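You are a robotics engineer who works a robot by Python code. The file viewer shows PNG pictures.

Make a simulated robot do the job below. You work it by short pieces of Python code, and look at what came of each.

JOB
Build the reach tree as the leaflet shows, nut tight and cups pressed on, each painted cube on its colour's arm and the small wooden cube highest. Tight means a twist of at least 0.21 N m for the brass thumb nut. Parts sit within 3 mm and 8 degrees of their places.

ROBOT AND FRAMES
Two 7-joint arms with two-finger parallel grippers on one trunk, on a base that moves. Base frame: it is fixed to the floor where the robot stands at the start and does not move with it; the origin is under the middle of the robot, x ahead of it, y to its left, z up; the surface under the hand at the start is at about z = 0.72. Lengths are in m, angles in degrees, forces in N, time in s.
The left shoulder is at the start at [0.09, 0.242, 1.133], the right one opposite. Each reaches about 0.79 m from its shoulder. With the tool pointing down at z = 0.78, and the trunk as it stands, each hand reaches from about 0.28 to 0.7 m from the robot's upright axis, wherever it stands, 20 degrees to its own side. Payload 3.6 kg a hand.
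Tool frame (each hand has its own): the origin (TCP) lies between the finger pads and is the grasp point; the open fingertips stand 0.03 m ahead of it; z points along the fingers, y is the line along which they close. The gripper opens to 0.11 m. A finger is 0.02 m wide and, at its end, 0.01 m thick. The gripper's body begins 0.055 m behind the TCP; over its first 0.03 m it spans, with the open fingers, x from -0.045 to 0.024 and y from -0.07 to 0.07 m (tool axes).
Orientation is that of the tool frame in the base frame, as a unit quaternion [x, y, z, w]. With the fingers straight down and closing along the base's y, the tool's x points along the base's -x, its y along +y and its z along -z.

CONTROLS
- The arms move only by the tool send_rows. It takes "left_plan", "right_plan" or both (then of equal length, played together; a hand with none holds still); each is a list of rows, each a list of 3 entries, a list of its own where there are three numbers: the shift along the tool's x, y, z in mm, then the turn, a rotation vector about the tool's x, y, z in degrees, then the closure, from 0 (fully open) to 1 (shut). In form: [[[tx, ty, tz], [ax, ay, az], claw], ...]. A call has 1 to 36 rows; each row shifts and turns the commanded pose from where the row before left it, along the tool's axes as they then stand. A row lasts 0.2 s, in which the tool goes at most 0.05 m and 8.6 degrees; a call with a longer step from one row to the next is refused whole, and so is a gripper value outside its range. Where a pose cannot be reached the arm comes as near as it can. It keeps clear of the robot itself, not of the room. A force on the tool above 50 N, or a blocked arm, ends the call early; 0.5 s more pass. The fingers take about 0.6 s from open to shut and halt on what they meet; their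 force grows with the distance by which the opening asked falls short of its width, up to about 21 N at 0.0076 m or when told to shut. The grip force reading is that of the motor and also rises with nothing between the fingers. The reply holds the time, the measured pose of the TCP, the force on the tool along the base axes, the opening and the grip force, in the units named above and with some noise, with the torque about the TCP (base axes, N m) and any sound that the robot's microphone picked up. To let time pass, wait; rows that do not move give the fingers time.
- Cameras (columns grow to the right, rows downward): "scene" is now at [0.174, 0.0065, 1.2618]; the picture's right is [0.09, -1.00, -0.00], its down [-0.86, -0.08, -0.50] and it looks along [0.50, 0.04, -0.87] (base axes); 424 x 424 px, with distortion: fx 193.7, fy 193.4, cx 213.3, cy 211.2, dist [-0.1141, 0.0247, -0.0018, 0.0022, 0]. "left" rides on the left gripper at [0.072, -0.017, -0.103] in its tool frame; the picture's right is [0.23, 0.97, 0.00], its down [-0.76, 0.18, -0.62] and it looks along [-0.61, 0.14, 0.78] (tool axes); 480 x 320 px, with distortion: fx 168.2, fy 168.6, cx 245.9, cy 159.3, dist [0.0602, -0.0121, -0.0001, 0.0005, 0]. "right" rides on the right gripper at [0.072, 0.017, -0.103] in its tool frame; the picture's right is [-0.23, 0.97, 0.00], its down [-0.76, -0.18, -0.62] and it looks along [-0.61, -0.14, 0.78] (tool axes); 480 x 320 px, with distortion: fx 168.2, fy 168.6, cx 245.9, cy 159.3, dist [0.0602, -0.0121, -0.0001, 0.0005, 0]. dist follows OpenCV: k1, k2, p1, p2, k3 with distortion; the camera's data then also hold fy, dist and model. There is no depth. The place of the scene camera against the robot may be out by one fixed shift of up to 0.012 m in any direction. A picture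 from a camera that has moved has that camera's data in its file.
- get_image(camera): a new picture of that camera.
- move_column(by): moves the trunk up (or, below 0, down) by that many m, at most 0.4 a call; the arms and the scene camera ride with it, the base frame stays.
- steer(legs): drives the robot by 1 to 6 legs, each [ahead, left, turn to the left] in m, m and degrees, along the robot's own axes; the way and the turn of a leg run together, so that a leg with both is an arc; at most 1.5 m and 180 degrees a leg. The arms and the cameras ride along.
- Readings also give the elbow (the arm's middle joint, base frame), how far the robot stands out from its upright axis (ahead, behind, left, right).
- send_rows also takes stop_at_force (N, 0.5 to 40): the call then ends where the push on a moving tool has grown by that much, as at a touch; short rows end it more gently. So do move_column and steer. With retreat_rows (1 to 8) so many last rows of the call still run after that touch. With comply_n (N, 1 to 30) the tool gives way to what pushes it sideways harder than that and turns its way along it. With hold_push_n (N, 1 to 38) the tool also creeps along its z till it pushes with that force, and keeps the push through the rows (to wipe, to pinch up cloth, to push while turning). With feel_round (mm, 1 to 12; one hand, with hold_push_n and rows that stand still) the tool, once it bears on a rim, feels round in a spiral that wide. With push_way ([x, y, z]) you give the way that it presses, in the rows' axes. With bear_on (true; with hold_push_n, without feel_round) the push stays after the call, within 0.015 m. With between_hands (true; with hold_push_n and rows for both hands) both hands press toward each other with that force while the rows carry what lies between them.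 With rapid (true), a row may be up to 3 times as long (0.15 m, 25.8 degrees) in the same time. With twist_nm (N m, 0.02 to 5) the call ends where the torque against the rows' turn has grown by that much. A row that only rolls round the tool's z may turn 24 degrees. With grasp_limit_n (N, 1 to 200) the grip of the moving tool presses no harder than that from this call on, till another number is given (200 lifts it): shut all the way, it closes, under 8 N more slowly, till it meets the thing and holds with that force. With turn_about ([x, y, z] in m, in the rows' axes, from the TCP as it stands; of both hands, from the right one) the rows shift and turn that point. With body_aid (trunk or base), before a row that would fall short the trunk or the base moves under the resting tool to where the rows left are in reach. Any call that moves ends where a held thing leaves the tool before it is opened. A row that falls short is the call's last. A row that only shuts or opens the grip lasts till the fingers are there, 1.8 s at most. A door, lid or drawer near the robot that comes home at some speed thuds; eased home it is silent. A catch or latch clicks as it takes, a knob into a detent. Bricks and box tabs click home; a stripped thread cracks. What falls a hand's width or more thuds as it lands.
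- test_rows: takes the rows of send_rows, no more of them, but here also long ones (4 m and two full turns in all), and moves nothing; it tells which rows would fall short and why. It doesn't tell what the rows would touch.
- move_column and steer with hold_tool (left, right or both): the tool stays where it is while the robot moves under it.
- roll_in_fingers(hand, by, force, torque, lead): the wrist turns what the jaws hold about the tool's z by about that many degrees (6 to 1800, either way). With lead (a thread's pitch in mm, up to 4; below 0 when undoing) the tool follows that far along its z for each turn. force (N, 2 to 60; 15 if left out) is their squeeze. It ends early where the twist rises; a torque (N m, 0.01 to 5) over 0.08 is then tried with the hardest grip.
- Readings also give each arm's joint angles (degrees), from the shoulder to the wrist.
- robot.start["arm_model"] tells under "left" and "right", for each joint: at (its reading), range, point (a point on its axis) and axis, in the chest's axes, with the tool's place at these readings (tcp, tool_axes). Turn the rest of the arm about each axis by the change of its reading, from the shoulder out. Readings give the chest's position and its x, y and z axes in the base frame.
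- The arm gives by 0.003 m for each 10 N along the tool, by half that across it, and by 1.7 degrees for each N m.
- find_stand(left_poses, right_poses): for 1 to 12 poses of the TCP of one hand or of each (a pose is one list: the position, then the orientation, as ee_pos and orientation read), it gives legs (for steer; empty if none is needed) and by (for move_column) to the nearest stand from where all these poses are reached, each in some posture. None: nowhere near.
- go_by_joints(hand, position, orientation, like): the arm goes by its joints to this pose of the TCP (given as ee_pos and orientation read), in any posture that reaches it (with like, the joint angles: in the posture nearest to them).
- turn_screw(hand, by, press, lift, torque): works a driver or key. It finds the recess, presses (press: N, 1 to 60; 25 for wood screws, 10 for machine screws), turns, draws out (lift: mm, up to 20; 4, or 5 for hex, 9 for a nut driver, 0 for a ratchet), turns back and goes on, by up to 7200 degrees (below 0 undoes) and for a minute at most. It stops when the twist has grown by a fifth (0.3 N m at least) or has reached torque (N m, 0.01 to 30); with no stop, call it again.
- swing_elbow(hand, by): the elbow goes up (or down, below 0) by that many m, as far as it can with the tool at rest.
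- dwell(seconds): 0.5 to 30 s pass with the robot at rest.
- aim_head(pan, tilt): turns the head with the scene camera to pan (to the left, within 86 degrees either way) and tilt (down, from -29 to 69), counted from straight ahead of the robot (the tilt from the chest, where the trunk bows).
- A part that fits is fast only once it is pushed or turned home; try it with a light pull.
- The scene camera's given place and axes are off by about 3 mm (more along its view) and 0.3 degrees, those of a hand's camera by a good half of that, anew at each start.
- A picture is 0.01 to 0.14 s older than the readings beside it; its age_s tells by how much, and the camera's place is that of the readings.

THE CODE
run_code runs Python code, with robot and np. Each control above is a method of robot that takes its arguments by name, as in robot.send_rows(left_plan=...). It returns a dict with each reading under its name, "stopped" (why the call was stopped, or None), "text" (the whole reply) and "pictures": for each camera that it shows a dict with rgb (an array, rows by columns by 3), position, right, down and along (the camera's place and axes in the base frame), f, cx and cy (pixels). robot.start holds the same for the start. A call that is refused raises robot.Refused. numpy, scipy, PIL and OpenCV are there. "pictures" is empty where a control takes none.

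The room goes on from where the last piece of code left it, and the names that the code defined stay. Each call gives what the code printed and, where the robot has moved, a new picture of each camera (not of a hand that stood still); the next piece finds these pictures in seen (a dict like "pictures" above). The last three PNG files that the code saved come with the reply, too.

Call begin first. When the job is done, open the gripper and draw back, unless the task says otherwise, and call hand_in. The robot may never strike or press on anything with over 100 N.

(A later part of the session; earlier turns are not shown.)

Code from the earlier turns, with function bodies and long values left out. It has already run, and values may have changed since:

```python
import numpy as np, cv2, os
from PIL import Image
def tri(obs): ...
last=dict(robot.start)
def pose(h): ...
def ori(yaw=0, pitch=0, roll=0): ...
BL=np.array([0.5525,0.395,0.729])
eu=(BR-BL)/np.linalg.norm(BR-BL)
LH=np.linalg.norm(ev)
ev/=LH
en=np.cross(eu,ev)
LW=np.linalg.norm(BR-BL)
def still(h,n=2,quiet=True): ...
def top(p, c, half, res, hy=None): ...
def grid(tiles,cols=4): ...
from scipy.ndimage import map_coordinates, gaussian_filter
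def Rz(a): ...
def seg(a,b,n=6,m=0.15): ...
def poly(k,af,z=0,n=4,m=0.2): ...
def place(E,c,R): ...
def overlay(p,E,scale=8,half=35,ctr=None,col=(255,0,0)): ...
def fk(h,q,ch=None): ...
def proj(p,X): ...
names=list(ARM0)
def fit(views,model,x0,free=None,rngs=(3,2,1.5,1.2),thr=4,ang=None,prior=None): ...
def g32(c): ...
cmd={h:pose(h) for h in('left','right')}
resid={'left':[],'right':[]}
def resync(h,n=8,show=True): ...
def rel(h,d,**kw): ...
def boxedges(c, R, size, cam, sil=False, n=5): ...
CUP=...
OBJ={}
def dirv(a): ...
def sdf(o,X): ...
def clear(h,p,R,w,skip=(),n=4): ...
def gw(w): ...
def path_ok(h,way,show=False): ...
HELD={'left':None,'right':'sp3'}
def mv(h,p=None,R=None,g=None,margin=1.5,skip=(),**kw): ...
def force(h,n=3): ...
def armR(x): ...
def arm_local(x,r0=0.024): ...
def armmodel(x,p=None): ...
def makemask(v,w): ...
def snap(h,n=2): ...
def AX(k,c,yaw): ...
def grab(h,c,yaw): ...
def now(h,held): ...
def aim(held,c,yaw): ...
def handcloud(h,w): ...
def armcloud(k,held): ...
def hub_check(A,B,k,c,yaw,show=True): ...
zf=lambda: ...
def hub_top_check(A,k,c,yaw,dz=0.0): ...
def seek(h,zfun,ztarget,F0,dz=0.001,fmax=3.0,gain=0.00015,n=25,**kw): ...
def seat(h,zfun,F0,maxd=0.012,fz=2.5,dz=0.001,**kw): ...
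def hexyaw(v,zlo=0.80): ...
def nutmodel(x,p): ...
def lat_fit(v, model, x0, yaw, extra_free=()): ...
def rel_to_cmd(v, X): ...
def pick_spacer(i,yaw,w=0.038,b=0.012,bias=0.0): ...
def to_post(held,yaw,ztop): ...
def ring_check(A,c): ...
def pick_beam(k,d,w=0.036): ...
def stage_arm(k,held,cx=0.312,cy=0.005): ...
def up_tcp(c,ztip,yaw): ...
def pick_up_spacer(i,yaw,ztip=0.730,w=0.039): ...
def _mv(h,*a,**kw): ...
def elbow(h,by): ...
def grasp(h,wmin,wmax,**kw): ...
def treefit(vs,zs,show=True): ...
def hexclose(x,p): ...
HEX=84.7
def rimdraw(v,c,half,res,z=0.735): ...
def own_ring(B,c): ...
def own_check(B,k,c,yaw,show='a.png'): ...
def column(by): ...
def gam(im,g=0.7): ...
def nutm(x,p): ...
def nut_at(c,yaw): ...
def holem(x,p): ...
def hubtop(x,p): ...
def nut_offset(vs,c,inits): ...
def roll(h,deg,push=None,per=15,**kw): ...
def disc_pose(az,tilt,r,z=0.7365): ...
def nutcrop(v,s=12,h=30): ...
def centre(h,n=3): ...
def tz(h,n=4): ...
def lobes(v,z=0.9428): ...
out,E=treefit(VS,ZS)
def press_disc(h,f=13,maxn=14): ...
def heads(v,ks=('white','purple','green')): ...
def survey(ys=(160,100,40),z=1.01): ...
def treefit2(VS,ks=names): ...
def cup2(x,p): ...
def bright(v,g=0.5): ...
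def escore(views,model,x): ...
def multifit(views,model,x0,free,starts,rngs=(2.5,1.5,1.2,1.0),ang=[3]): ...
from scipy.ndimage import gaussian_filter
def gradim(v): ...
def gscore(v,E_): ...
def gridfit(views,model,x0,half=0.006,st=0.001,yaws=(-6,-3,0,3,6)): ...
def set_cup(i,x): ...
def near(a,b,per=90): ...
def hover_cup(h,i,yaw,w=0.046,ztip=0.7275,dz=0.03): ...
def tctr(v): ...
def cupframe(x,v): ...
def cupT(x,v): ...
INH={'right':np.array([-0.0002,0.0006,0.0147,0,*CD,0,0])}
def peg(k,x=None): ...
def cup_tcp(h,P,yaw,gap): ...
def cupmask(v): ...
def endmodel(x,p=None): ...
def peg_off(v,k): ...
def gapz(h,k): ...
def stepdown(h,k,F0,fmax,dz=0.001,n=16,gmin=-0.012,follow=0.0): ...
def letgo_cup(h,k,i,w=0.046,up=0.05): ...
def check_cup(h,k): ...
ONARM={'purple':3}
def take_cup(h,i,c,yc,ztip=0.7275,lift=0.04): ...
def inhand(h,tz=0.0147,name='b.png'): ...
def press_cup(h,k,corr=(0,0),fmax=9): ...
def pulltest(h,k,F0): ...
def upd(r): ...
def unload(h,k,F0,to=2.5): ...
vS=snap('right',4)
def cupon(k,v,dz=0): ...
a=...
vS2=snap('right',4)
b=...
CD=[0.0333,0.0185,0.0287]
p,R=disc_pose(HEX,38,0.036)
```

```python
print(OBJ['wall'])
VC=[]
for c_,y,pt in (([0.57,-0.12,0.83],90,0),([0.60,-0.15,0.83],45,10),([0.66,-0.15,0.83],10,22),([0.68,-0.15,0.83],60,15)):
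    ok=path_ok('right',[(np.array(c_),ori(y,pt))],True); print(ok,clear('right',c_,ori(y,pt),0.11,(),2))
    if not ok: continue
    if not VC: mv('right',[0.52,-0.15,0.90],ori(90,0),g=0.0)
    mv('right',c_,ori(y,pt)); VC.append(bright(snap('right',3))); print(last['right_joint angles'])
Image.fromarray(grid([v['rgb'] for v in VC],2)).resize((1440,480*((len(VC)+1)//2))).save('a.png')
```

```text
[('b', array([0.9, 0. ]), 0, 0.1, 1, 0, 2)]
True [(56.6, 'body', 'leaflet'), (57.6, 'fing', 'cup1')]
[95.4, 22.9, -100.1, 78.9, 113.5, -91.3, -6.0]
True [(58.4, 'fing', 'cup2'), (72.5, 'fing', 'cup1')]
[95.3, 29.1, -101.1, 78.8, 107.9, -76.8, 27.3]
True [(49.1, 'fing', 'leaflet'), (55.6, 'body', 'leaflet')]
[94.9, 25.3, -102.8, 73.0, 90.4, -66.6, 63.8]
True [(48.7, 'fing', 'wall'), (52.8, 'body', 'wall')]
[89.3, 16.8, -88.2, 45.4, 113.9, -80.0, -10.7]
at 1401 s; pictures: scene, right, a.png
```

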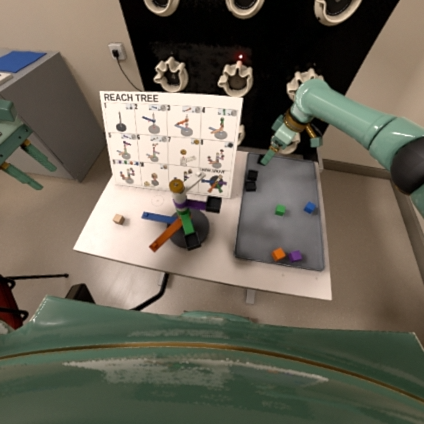

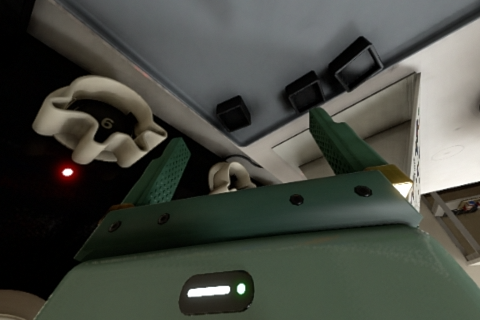

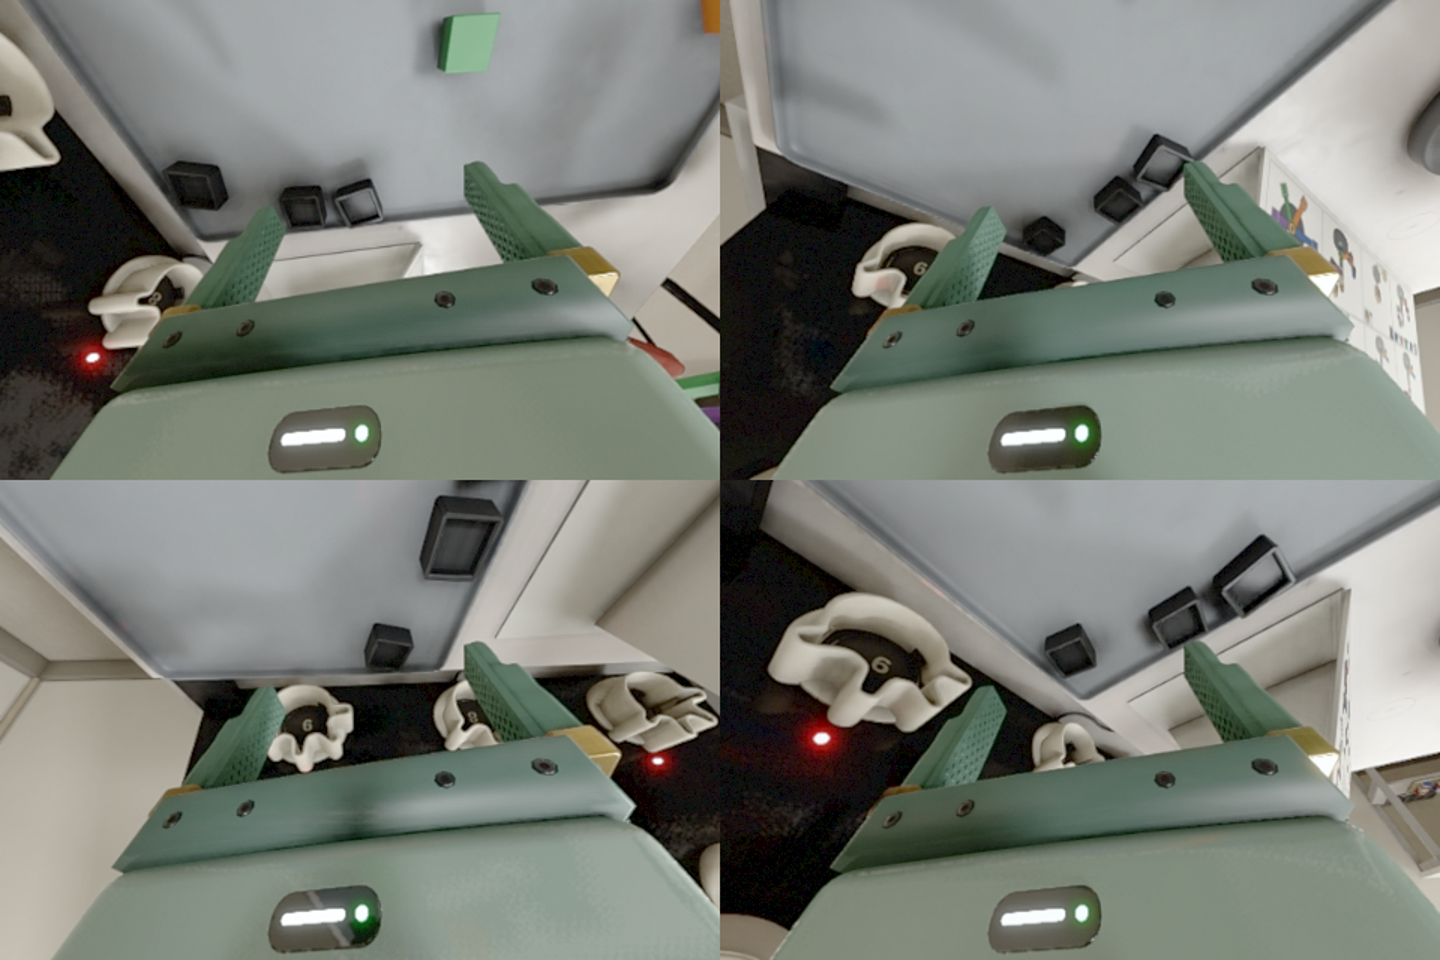

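```python
print(tri([(VC[3],np.array([165,133.])),(VC[2],np.array([234.7,160]))]),tri([(VC[3],np.array([83,161.])),(VC[2],np.array([203,191.]))]))
T_=[]
for i in (0,1,2):
    vs=[v for v in VC if (lambda u:25<u[0]<455 and 20<u[1]<180)(proj(v,np.r_[CUP[i][:2],0.74])[0])]
    x0=np.r_[CUP[i][:2],0.7425,CUP[i][3],CD]
    x,s=gridfit(vs,cup2,x0,0.007,0.001,(-8,-4,0,4,8)); x,e,g=fit(vs,cup2,x,[0,1,2,3],rngs=(1.2,1,1),ang=[3]); print(i,len(vs),np.round(x,4),round(s,2),round(e,2),round(g,2)); CUP[i]=x; set_cup(i,x)
    T_+=[overlay(v,cup2(x,v),6,30,ctr=np.r_[x[:2],0.735]) for v in VC]
Image.fromarray(grid(T_,4)).save('a.png')
im=top(VC[3],[0.66,-0.09,0.735],0.12,0.0003,0.08); im2=top(VC[0],[0.66,-0.09,0.735],0.12,0.0003,0.08)
def mark(im,c,half,hy,res,pts,col=(255,0,0)):
    for P in pts: cv2.circle(im,(int((c[1]+hy-P[1])/res),int((c[0]+half-P[0])/res)),2,col,-1)
rimpts=[o[1]+Rz(o[2])[:2,:2]@np.array([a*o[3],b*o[4]]) for o in OBJ['rim'] for a in np.linspace(-1,1,40 if o[3]>0.01 else 2) for b in np.linspace(-1,1,40 if o[4]>0.01 else 2)]
for m_ in (im,im2): mark(m_,[0.66,-0.09],0.12,0.08,0.0003,rimpts)
Image.fromarray(np.hstack([im,im2])).save('b.png')
```

```text
(array([ 0.7879, -0.1704,  0.7534]), [[1.7, 5.8], [-3.2, -3.1]]) (array([ 0.8335, -0.2268,  0.7907]), [[-0.1, -0.7], [0.2, 0.4]])
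0 4 [  0.7114  -0.1268   0.7446 -21.0806   0.0333   0.0185   0.0287] 4.5 0.43 0.67
1 4 [  0.6351  -0.0873   0.7423 -13.7668   0.0333   0.0185   0.0287] 4.49 0.38 0.63
2 3 [ 0.5842 -0.081   0.7439  6.2416  0.0333  0.0185  0.0287] 4.99 0.36 0.67
at 1401 s; pictures: a.png, b.png
```

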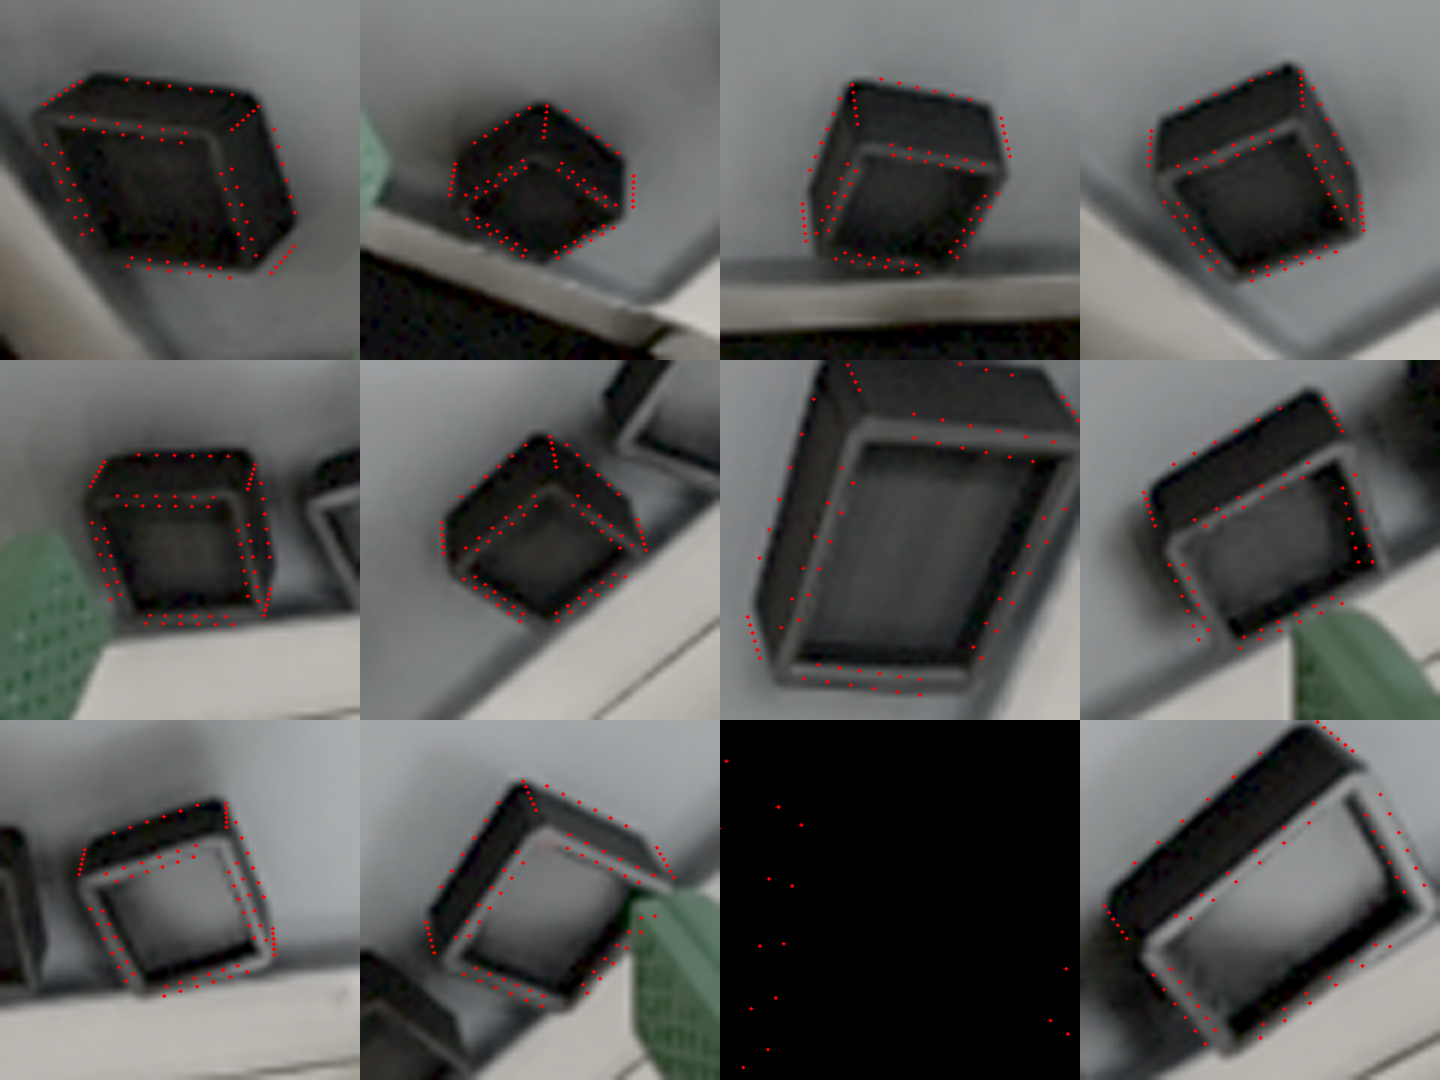

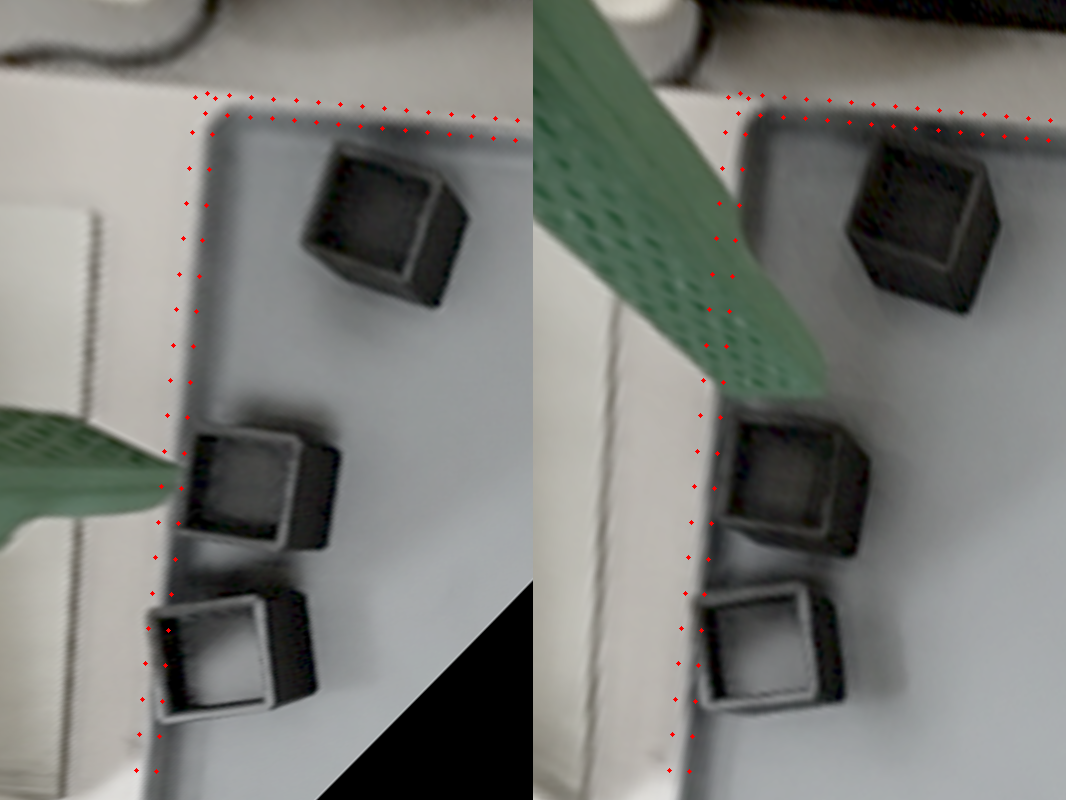

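```python
CUP[1][3]=-8; set_cup(1,CUP[1])
mv('right',[0.60,-0.15,0.86],ori(80,5)); mv('right',[0.50,-0.15,0.93],ori(90,0))
for x_,y_ in ((0.305,0.0),(0.31,0.24),(0.31,0.27),(0.35,0.25),(0.37,0.20),(0.49,0.17),(0.50,0.05),(0.49,0.0)):
    res=[]
    for yw_ in range(-60,271,30):
        p_,R_=up_tcp((x_,y_),0.7245,yw_); cl=clear('right',p_,R_,0.05,('table','floor'),1)[0]
        if cl[0]<8: continue
        ok=path_ok('right',[(np.array([0.38,0.0,1.03]),ori((90+yw_)/2,0)),(np.r_[p_[:2],1.0],R_),(p_,R_)])
        res.append((yw_,cl[0],ok))
    print(x_,y_,res)
```

```text
0.305 0.0 []
0.31 0.24 [(-60, 8.7, False), (-30, 8.3, False), (60, 17.0, False), (90, 28.0, False), (120, 25.8, False), (150, 10.2, False), (270, 9.9, False)]
0.31 0.27 [(-60, 31.7, False), (-30, 21.9, False), (0, 13.9, False), (30, 12.0, False), (60, 41.9, False), (90, 42.1, False), (120, 38.6, False), (150, 24.8, False), (180, 14.0, False), (210, 10.3, False), (240, 29.5, False), (270, 37.7, False)]
0.35 0.25 [(-60, 12.7, False), (30, 17.6, False), (60, 20.6, False), (90, 20.3, False), (120, 15.3, False), (210, 15.2, False), (240, 20.6, False), (270, 18.4, False)]
0.37 0.2 []
0.49 0.17 [(210, 18.6, False), (240, 11.4, False)]
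0.5 0.05 []
0.49 0.0 [(30, 10.5, True), (150, 9.0, True), (180, 9.4, True), (210, 10.5, True)]
at 1403 s; pictures: scene, right
```

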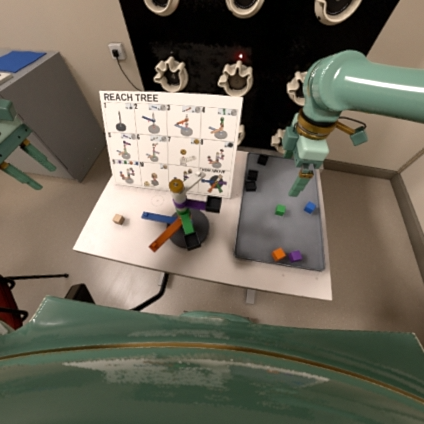

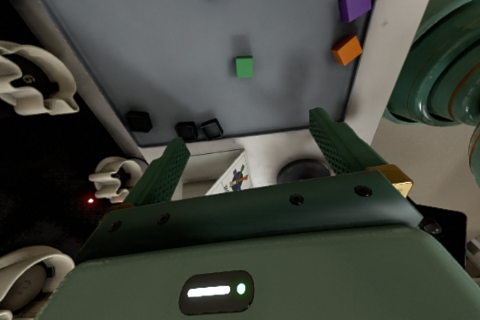

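```python
def armclear(h,q=None,skip=('table','floor','wall','rim')):
    q=last[h+'_joint angles'] if q is None else q
    _,_,pts,_=fk(h,q); X=np.vstack([np.linspace(pts[3],pts[5],25),np.linspace(pts[1],pts[3],12)]); o=[]
    for k_,os_ in OBJ.items():
        if k_ in skip or k_==HELD[h]: continue
        o.append((round(float(min(sdf(a,X).min() for a in os_)-0.055)*1000),k_))
    Y=X-BL; u=Y@eu;v=Y@ev;nn=Y@en; q_=np.c_[np.abs(u-LW/2)-LW/2,v-LH,nn]; o.append((round(float((np.linalg.norm(np.maximum(q_,0),axis=1)+np.minimum(q_.max(1),0)).min()-0.055)*1000),'leaflet'))
    return sorted(o)[:2]
CUP[2][2]=0.7425
mv('right',[0.58,-0.09,0.82],ori(96,0),g=gw(0.039))
c,yc=hover_cup('right',2,96,w=0.039); print(armclear('right'))
v=bright(snap('right',3)); x1,e,g=fit([v],cup2,np.r_[CUP[1][:2],0.7425,CUP[1][3],CD],[0,1,3],rngs=(2,1.5,1),ang=[3]); print('cup1',x1,e,g)
p_,R_=up_tcp(c,0.7275,near(yc,96))
fp=np.array([p_+R_.apply([a,s*b,0.015]) for s in(-1,1) for a in np.linspace(-0.01,0.01,6) for b in (0.0195,0.0295)]); fp=np.c_[fp,np.ones((len(fp),3))]
Image.fromarray(overlay(v,np.vstack([cup2(x1,v),fp]),10,(60,45),ctr=np.r_[0.6,-0.083,0.74])).save('b.png')
```

```text
yaw 96.2 [(3.0, 'fing', 'cup1'), (3.0, 'fing', 'cup2'), (3.7, 'fing', 'floor'), (4.7, 'fing', 'rim')]
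resync right 8 [-1.  -0.  -0.9] [-0.02 -0.07  0.07]
[ 0.5853 -0.0805  0.7425  6.0765  0.0333  0.0185  0.0287] 4.85 0.24 0.7 cmd frame [ 0.5837 -0.0795  0.7409]
[(48, 'leaflet'), (134, 'white')]
cup1 [ 0.6357 -0.0885  0.7425 -8.9437  0.0333  0.0185  0.0287] 0.3077167356701244 0.5625
at 1408 s; pictures: scene, right, a.png, b.png
```

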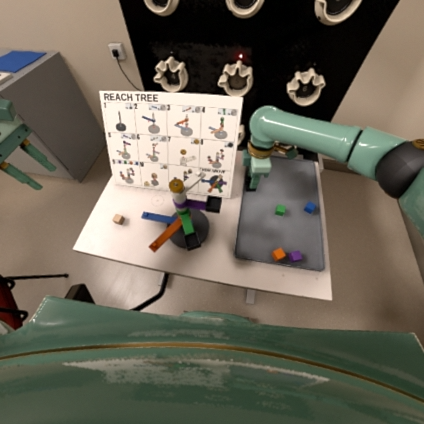

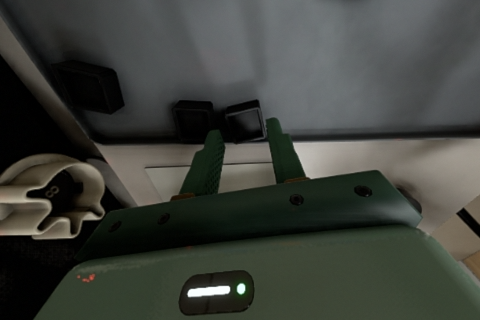

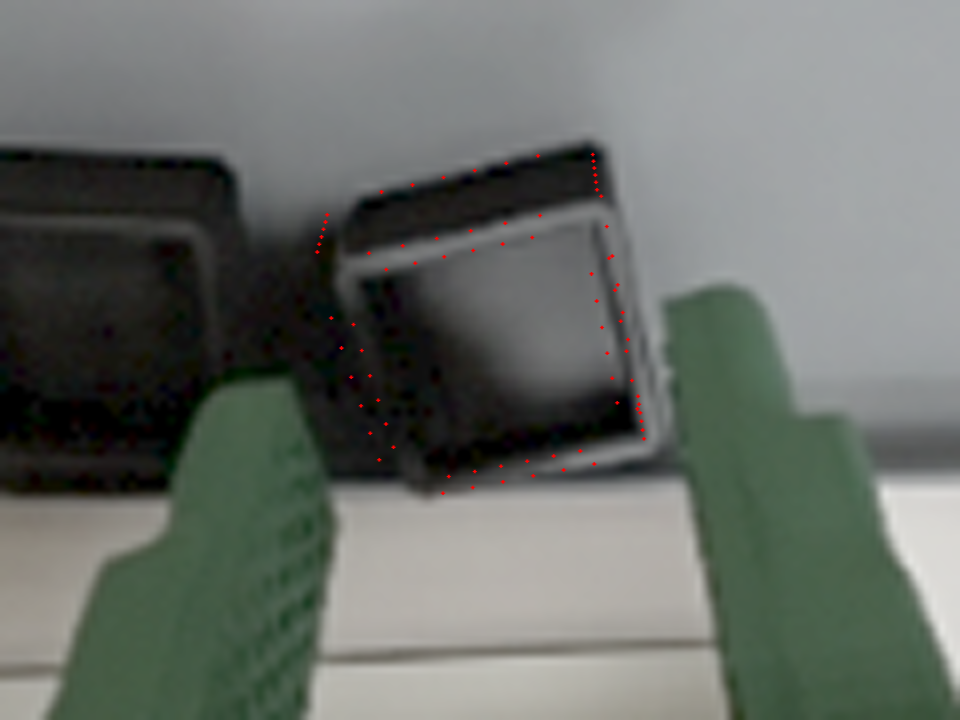

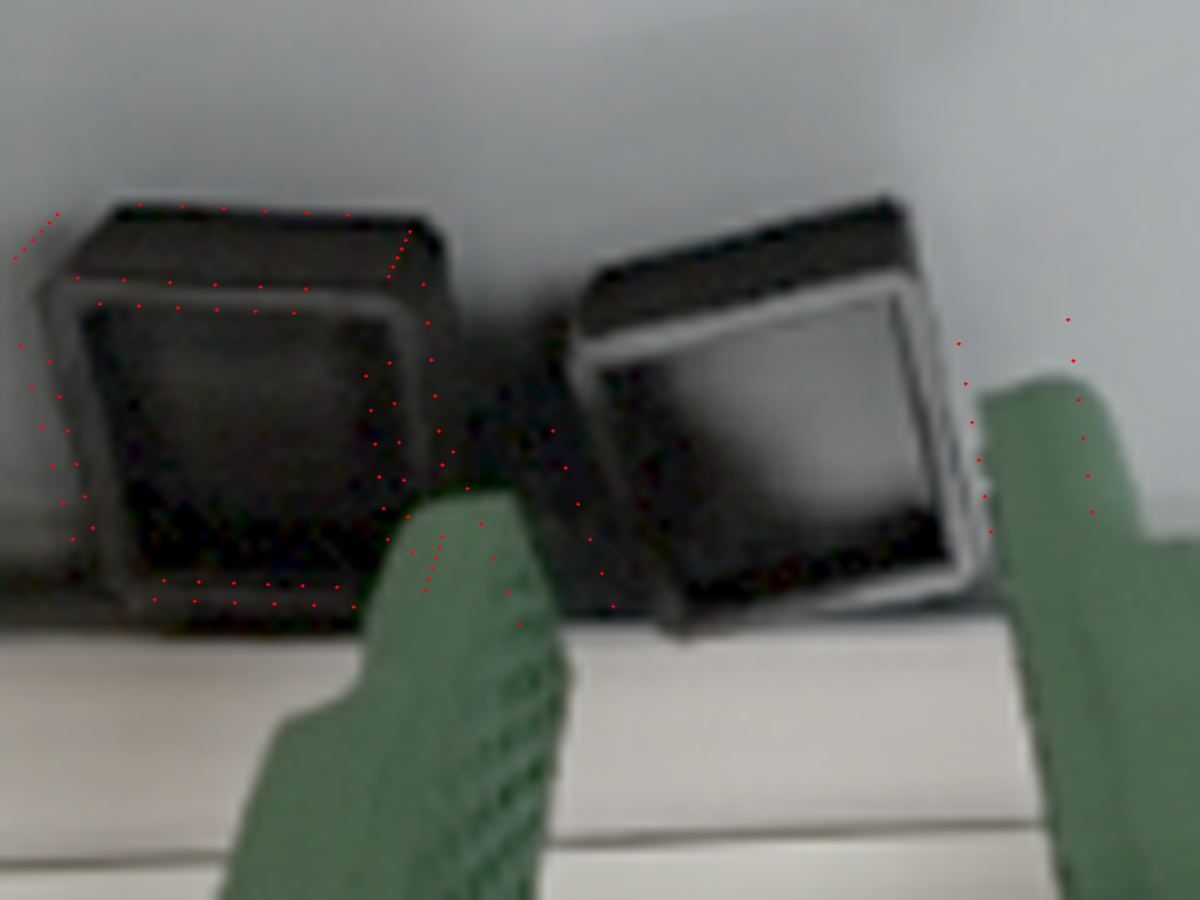

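```python
def rimscore(v,x):
    if 'Lg' not in v: v['Lg']=gaussian_filter(v['rgb'].astype(float).mean(2),0.5)
    def samp(s):
        uv=proj(v,place(poly(4,s,0,8,0.2),x[:3],x[3])[:,:3]); return map_coordinates(v['Lg'],[uv[:,1],uv[:,0]],order=1,mode='nearest')
    m=(x[4]+x[6])/2; c_,i_,o_=samp(m),samp(m-0.005),samp(m+0.005)
    d=c_-np.minimum(i_,o_); return float(np.mean(np.sign(d)*np.sqrt(np.minimum(np.abs(d),50))))
def cupfit(views,x0,half=0.004,st=0.0005,yaws=(-3,-1.5,0,1.5,3)):
    best=[]
    for dy_ in yaws:
        x=np.array(x0,float); x[3]+=dy_; Es=[cup2(x,v) for v in views]
        for dx in np.arange(-half,half+1e-6,st):
            for dy in np.arange(-half,half+1e-6,st):
                o=np.array([dx,dy,0,0,0,0]); y=x.copy(); y[:2]+=dx,dy
                best.append((sum(gscore(v,E_+o)+rimscore(v,y) for v,E_ in zip(views,Es))/len(views),dx,dy,dy_))
    best.sort(reverse=True); b=np.mean(best[:4],0); x=np.array(x0,float); x[0]+=b[1]; x[1]+=b[2]; x[3]+=b[3]
    return x,b[0]
x2,s=cupfit([v],np.r_[0.584,-0.081,0.7425,6.2,CD]); x1,s1=cupfit([v],np.r_[0.634,-0.088,0.7425,-8.5,CD]); print(x2,s,x1,s1)
c=rel_to_cmd(v,x2); print(c,cmd['right'][0],v['p0'])
Image.fromarray(overlay(v,np.vstack([cup2(x1,v),cup2(x2,v)]),10,(60,45),ctr=np.r_[0.6,-0.083,0.74])).save('b.png')
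```

```text
[ 0.5825 -0.0809  0.7425  5.825   0.0333  0.0185  0.0287] 9.781627065439963 [ 0.6325 -0.088   0.7425 -9.25    0.0333  0.0185  0.0287] 8.01917639749815
[ 0.581  -0.0799  0.7409] [ 0.5833 -0.0811  0.7866] [ 0.5847 -0.082   0.7882]
at 1408 s; pictures: b.png
```

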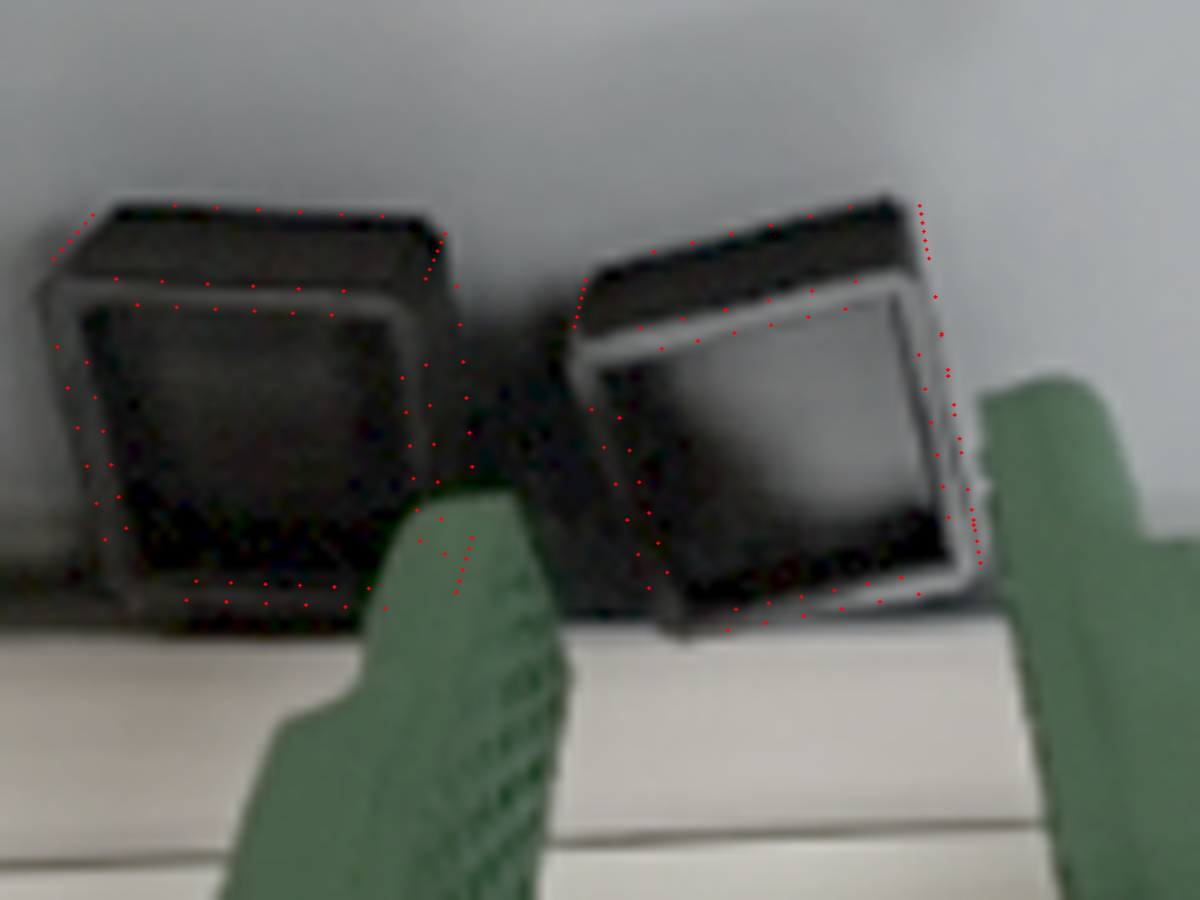

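```python
CUP[2][:4]=[0.582,-0.080,0.7425,6.0]; CUP[1][:4]=[0.632,-0.0872,0.7425,-9]; set_cup(2,CUP[2]); set_cup(1,CUP[1])
def hover_cup(h,i,yaw,w=0.046,ztip=0.7275,dz=0.03):
    x=np.r_[CUP[i][:4],CD]; y=near(x[3],yaw); p,R=up_tcp(x,ztip,y)
    print('yaw',round(y,1),clear(h,p,R,w,(),4))
    mv(h,p+[0,0,dz],R,g=gw(w)); still(h,2); resync(h)
    v=bright(snap(h,3)); x1,s=cupfit([v],x)
    c=rel_to_cmd(v,x1); print(np.round(x1,4),round(s,2),'cmd frame',np.round(c,4))
    Image.fromarray(overlay(v,cup2(x1,v),8,(60,45),ctr=x1[:3])).save('a.png')
    return c,x1[3]
p_,R_=up_tcp(CUP[2],0.7455,96); mv('right',p_,R_,step=0.006,stop_at_force=3)
v=bright(snap('right',3)); x2,s=cupfit([v],np.r_[CUP[2][:4],CD],0.003); print(v['R0'].inv().apply(x2[:3]-v['p0']),x2)
Image.fromarray(overlay(v,np.vstack([cup2(x2,v)]),10,(60,45),ctr=np.r_[0.59,-0.083,0.74])).save('b.png')
```

```text
[0.0009 0.0003 0.0335] [ 0.5829 -0.0808  0.7425  5.625   0.0333  0.0185  0.0287]
at 1409 s; pictures: scene, right, b.png
```

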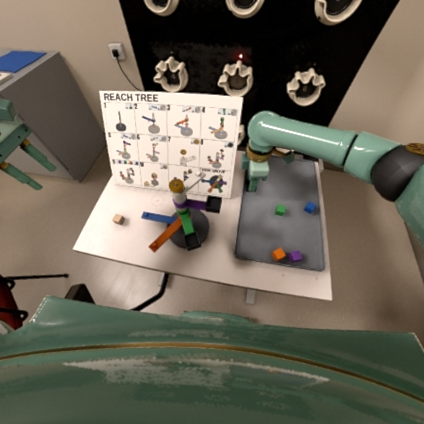

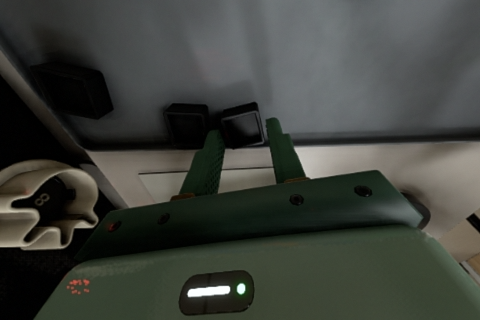

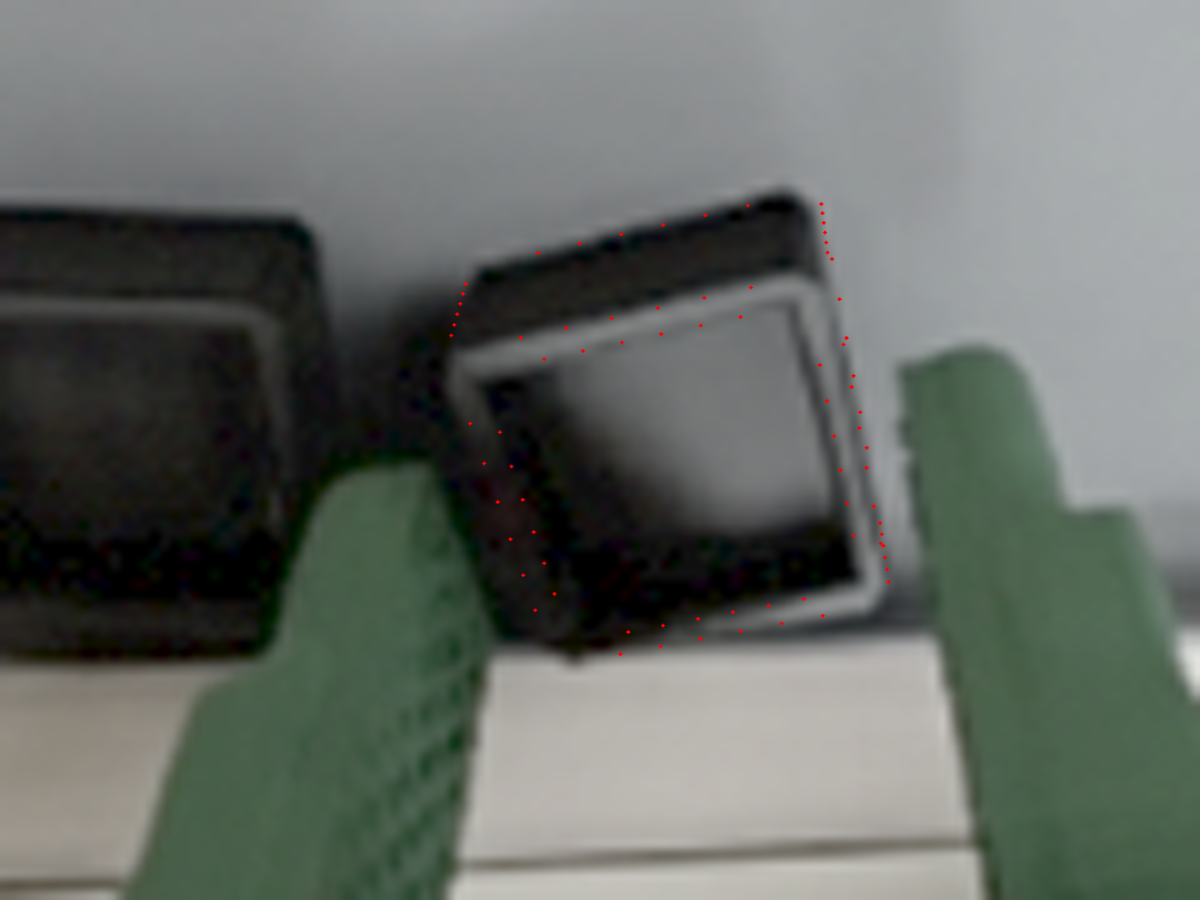

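```python
take_cup('right',2,np.array([0.582,-0.0806,0.7425]),6.0,lift=0.05)
mv('right',[0.54,-0.14,0.86],ori(90,0)); inhand('right')
k='orange'; yw=out[k][3]-180
p_,R_=cup_tcp('right',peg(k),yw,0.062)
mv('right',[0.42,-0.10,1.0],ori(50,0)); mv('right',[0.33,0.03,1.0],ori(0,0)); print(last['right_joint angles'],armclear('right'))
mv('right',np.r_[p_[:2],1.0],R_); print(last['right_joint angles'],armclear('right'))
mv('right',np.r_[p_[:2],0.94],R_); print(last['right_joint angles'],armclear('right'))
```

```text
right t 1411.9 p [ 0.5827 -0.08    0.7581] yaw/tilt [95.8 -0.2 -0.2] F [-0.1, -0.1, -0.9] T [0.0, -0.04, 0.02] w 0.0333 gf 21.0 stop None
   err [0.7 0.6 0.6] [-0.2 -0.2 -0.2]
(array([ 0.5, -0.9, -0.4]), array([-0.01,  0.01,  0.02]))
0.0333
in hand [ 0.1  0.7 14.7] 0.25 0.99 free [ 0.4  0.9 14.2] 1.2 0.19
[138.7, 3.6, -107.8, 116.3, 140.8, -74.1, 119.8] [(211, 'nut'), (216, 'post')]
[136.5, -21.2, -104.8, 86.4, 150.0, -80.3, 153.9] [(209, 'nut'), (213, 'post')]
[130.4, -23.6, -109.3, 87.4, 141.9, -74.3, 154.7] [(155, 'nut'), (161, 'post')]
at 1422 s; pictures: scene, right, b.png
```

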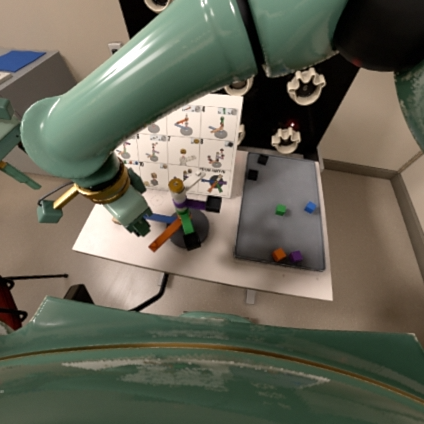

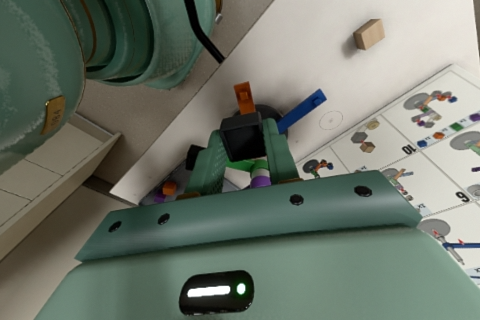

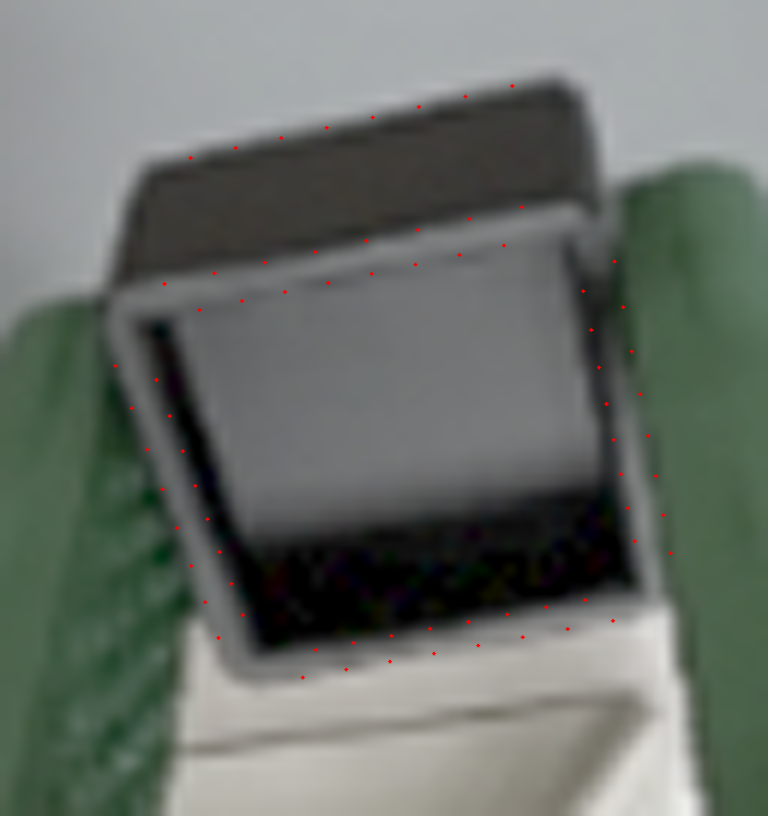

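```python
p2,_=cup_tcp('right',peg(k),yw,-0.010); print(path_ok('right',[(p2,R_)],True))
mv('right',p_,R_,step=0.02); still('right',2); resync('right',2); mv('right',p_,R_)
va=cupmask(snap('right',3)); print(last['right_joint angles'],resid['right'][-1][:3],armclear('right')); peg_off(va,k)
p_,R_=cup_tcp('right',peg(k),yw,0.02); mv('right',p_,R_,step=0.015)
vb=cupmask(snap('right',3)); print(last['right_joint angles'],resid['right'][-1][:3],armclear('right')); peg_off(vb,k)
Image.fromarray(np.hstack([gam(overlay(v,endmodel(out[k]),10,(36,45),ctr=peg(k))) for v in (va,vb)])).save('a.png')
```

```text
True
resync right 2 [-0.4  1.8  1.3] [ 0.14  0.07 -0.07]
[118.8, -23.1, -109.5, 87.2, 130.7, -77.1, 160.2] [0.0009 0.0003 0.0003] [(119, 'nut'), (126, 'post')]
peg vs cup (tool mm) [-0.7 -1.3 62.1] hw 10.7 0.13 0.66 cmd [0.3228 0.1706 0.8065]
[110.2, -23.4, -111.4, 85.6, 122.9, -77.9, 162.3] [ 0.0002 -0.0003 -0.0001] [(84, 'nut'), (91, 'post')]
peg vs cup (tool mm) [ 2.3 -1.  20.1] hw 10.8 0.03 0.29 cmd [0.3205 0.1725 0.8065]
at 1427 s; pictures: scene, right, a.png
```

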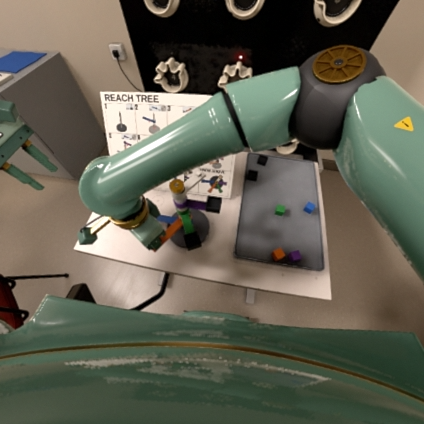

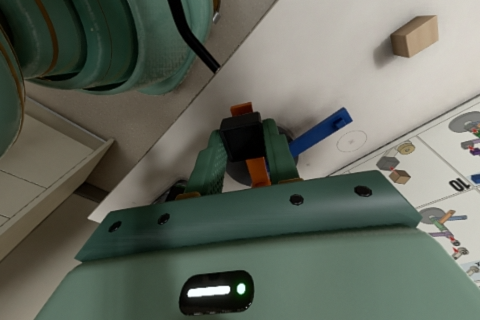

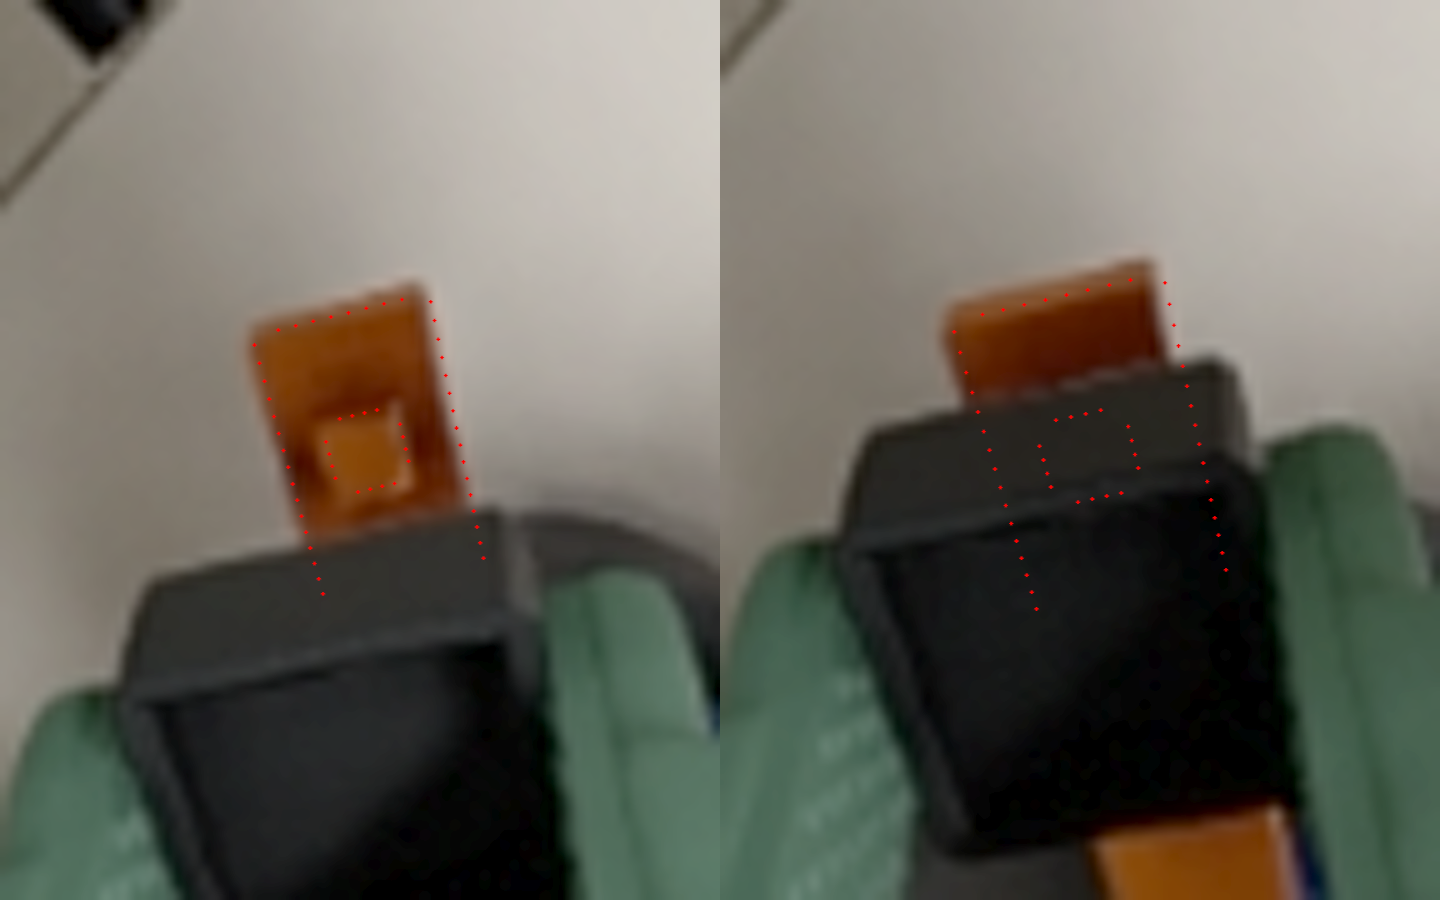

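```python
F0,heard=press_cup('right',k,(-0.0003,-0.0011),fmax=6); print(heard,last['right_joint angles'],armclear('right'))
```

```text
[-0.7  0.1  0.5] [ 0.02 -0.01  0.  ]
2.0 0.8408 [-0.3  0.1  2. ] [ 0.04  0.   -0.03] 0.0333 []
1.0 0.8407 [-0.2  1.8  3.6] [ 0.09 -0.08 -0.03] 0.0333 []
0.0 0.8403 [-0.7  1.1  6.2] [ 0.05 -0.02 -0.02] 0.0333 []
[] [106.3, -23.7, -112.7, 84.5, 119.4, -78.2, 163.1] [(71, 'nut'), (79, 'post')]
at 1433 s; pictures: scene, right
```

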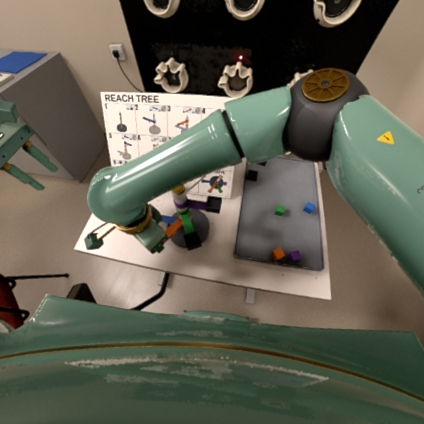

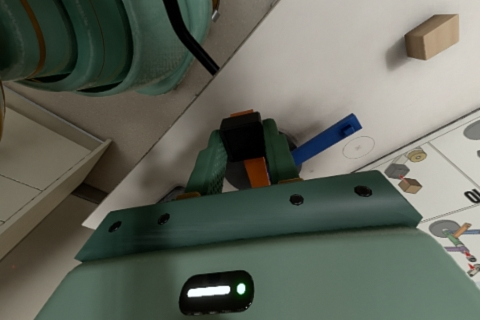

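```python
v1=cupmask(snap('right',3))
rel('right',[0,0,0.005],margin=-20); v2=cupmask(snap('right',3)); print(force('right',3),pose('right')[0],cmd['right'][0])
def ideal(v,k,dz=0):
    # the arm as it would look if its peg lay right under the held cup
    t=INH[v['hand']]; C=v['p0']+v['R0'].apply([t[0],t[1],t[2]+t[5]]); x=out[k].copy(); x[7]=0.011; x[:2]+=C[:2]-peg(k)[:2]; x[2]+=dz
    Ln,hw,zb=x[6:9]; E_=np.vstack([seg([0.025,s*hw,-zb],[Ln-0.02,s*hw,-zb],20,0.03) for s in(-1,1)]+[seg([Ln+0.014,-hw,-zb-0.008],[Ln+0.014,hw,-zb-0.008],8,0.15)])
    return np.vstack([endmodel(x),place(E_,x[:3],armR(x))])
Image.fromarray(np.hstack([gam(overlay(v,ideal(v,k),10,(36,50),ctr=peg(k)+dirv(out[k][3])*-0.008),0.55) for v in (v1,v2)])).save('a.png')
```

```text
(array([-0.3, -0.2,  0.1]), array([-0.01,  0.  ,  0.  ])) [0.3225 0.1702 0.8431] [0.3224 0.1705 0.8448]
at 1436 s; pictures: scene, a.png
```

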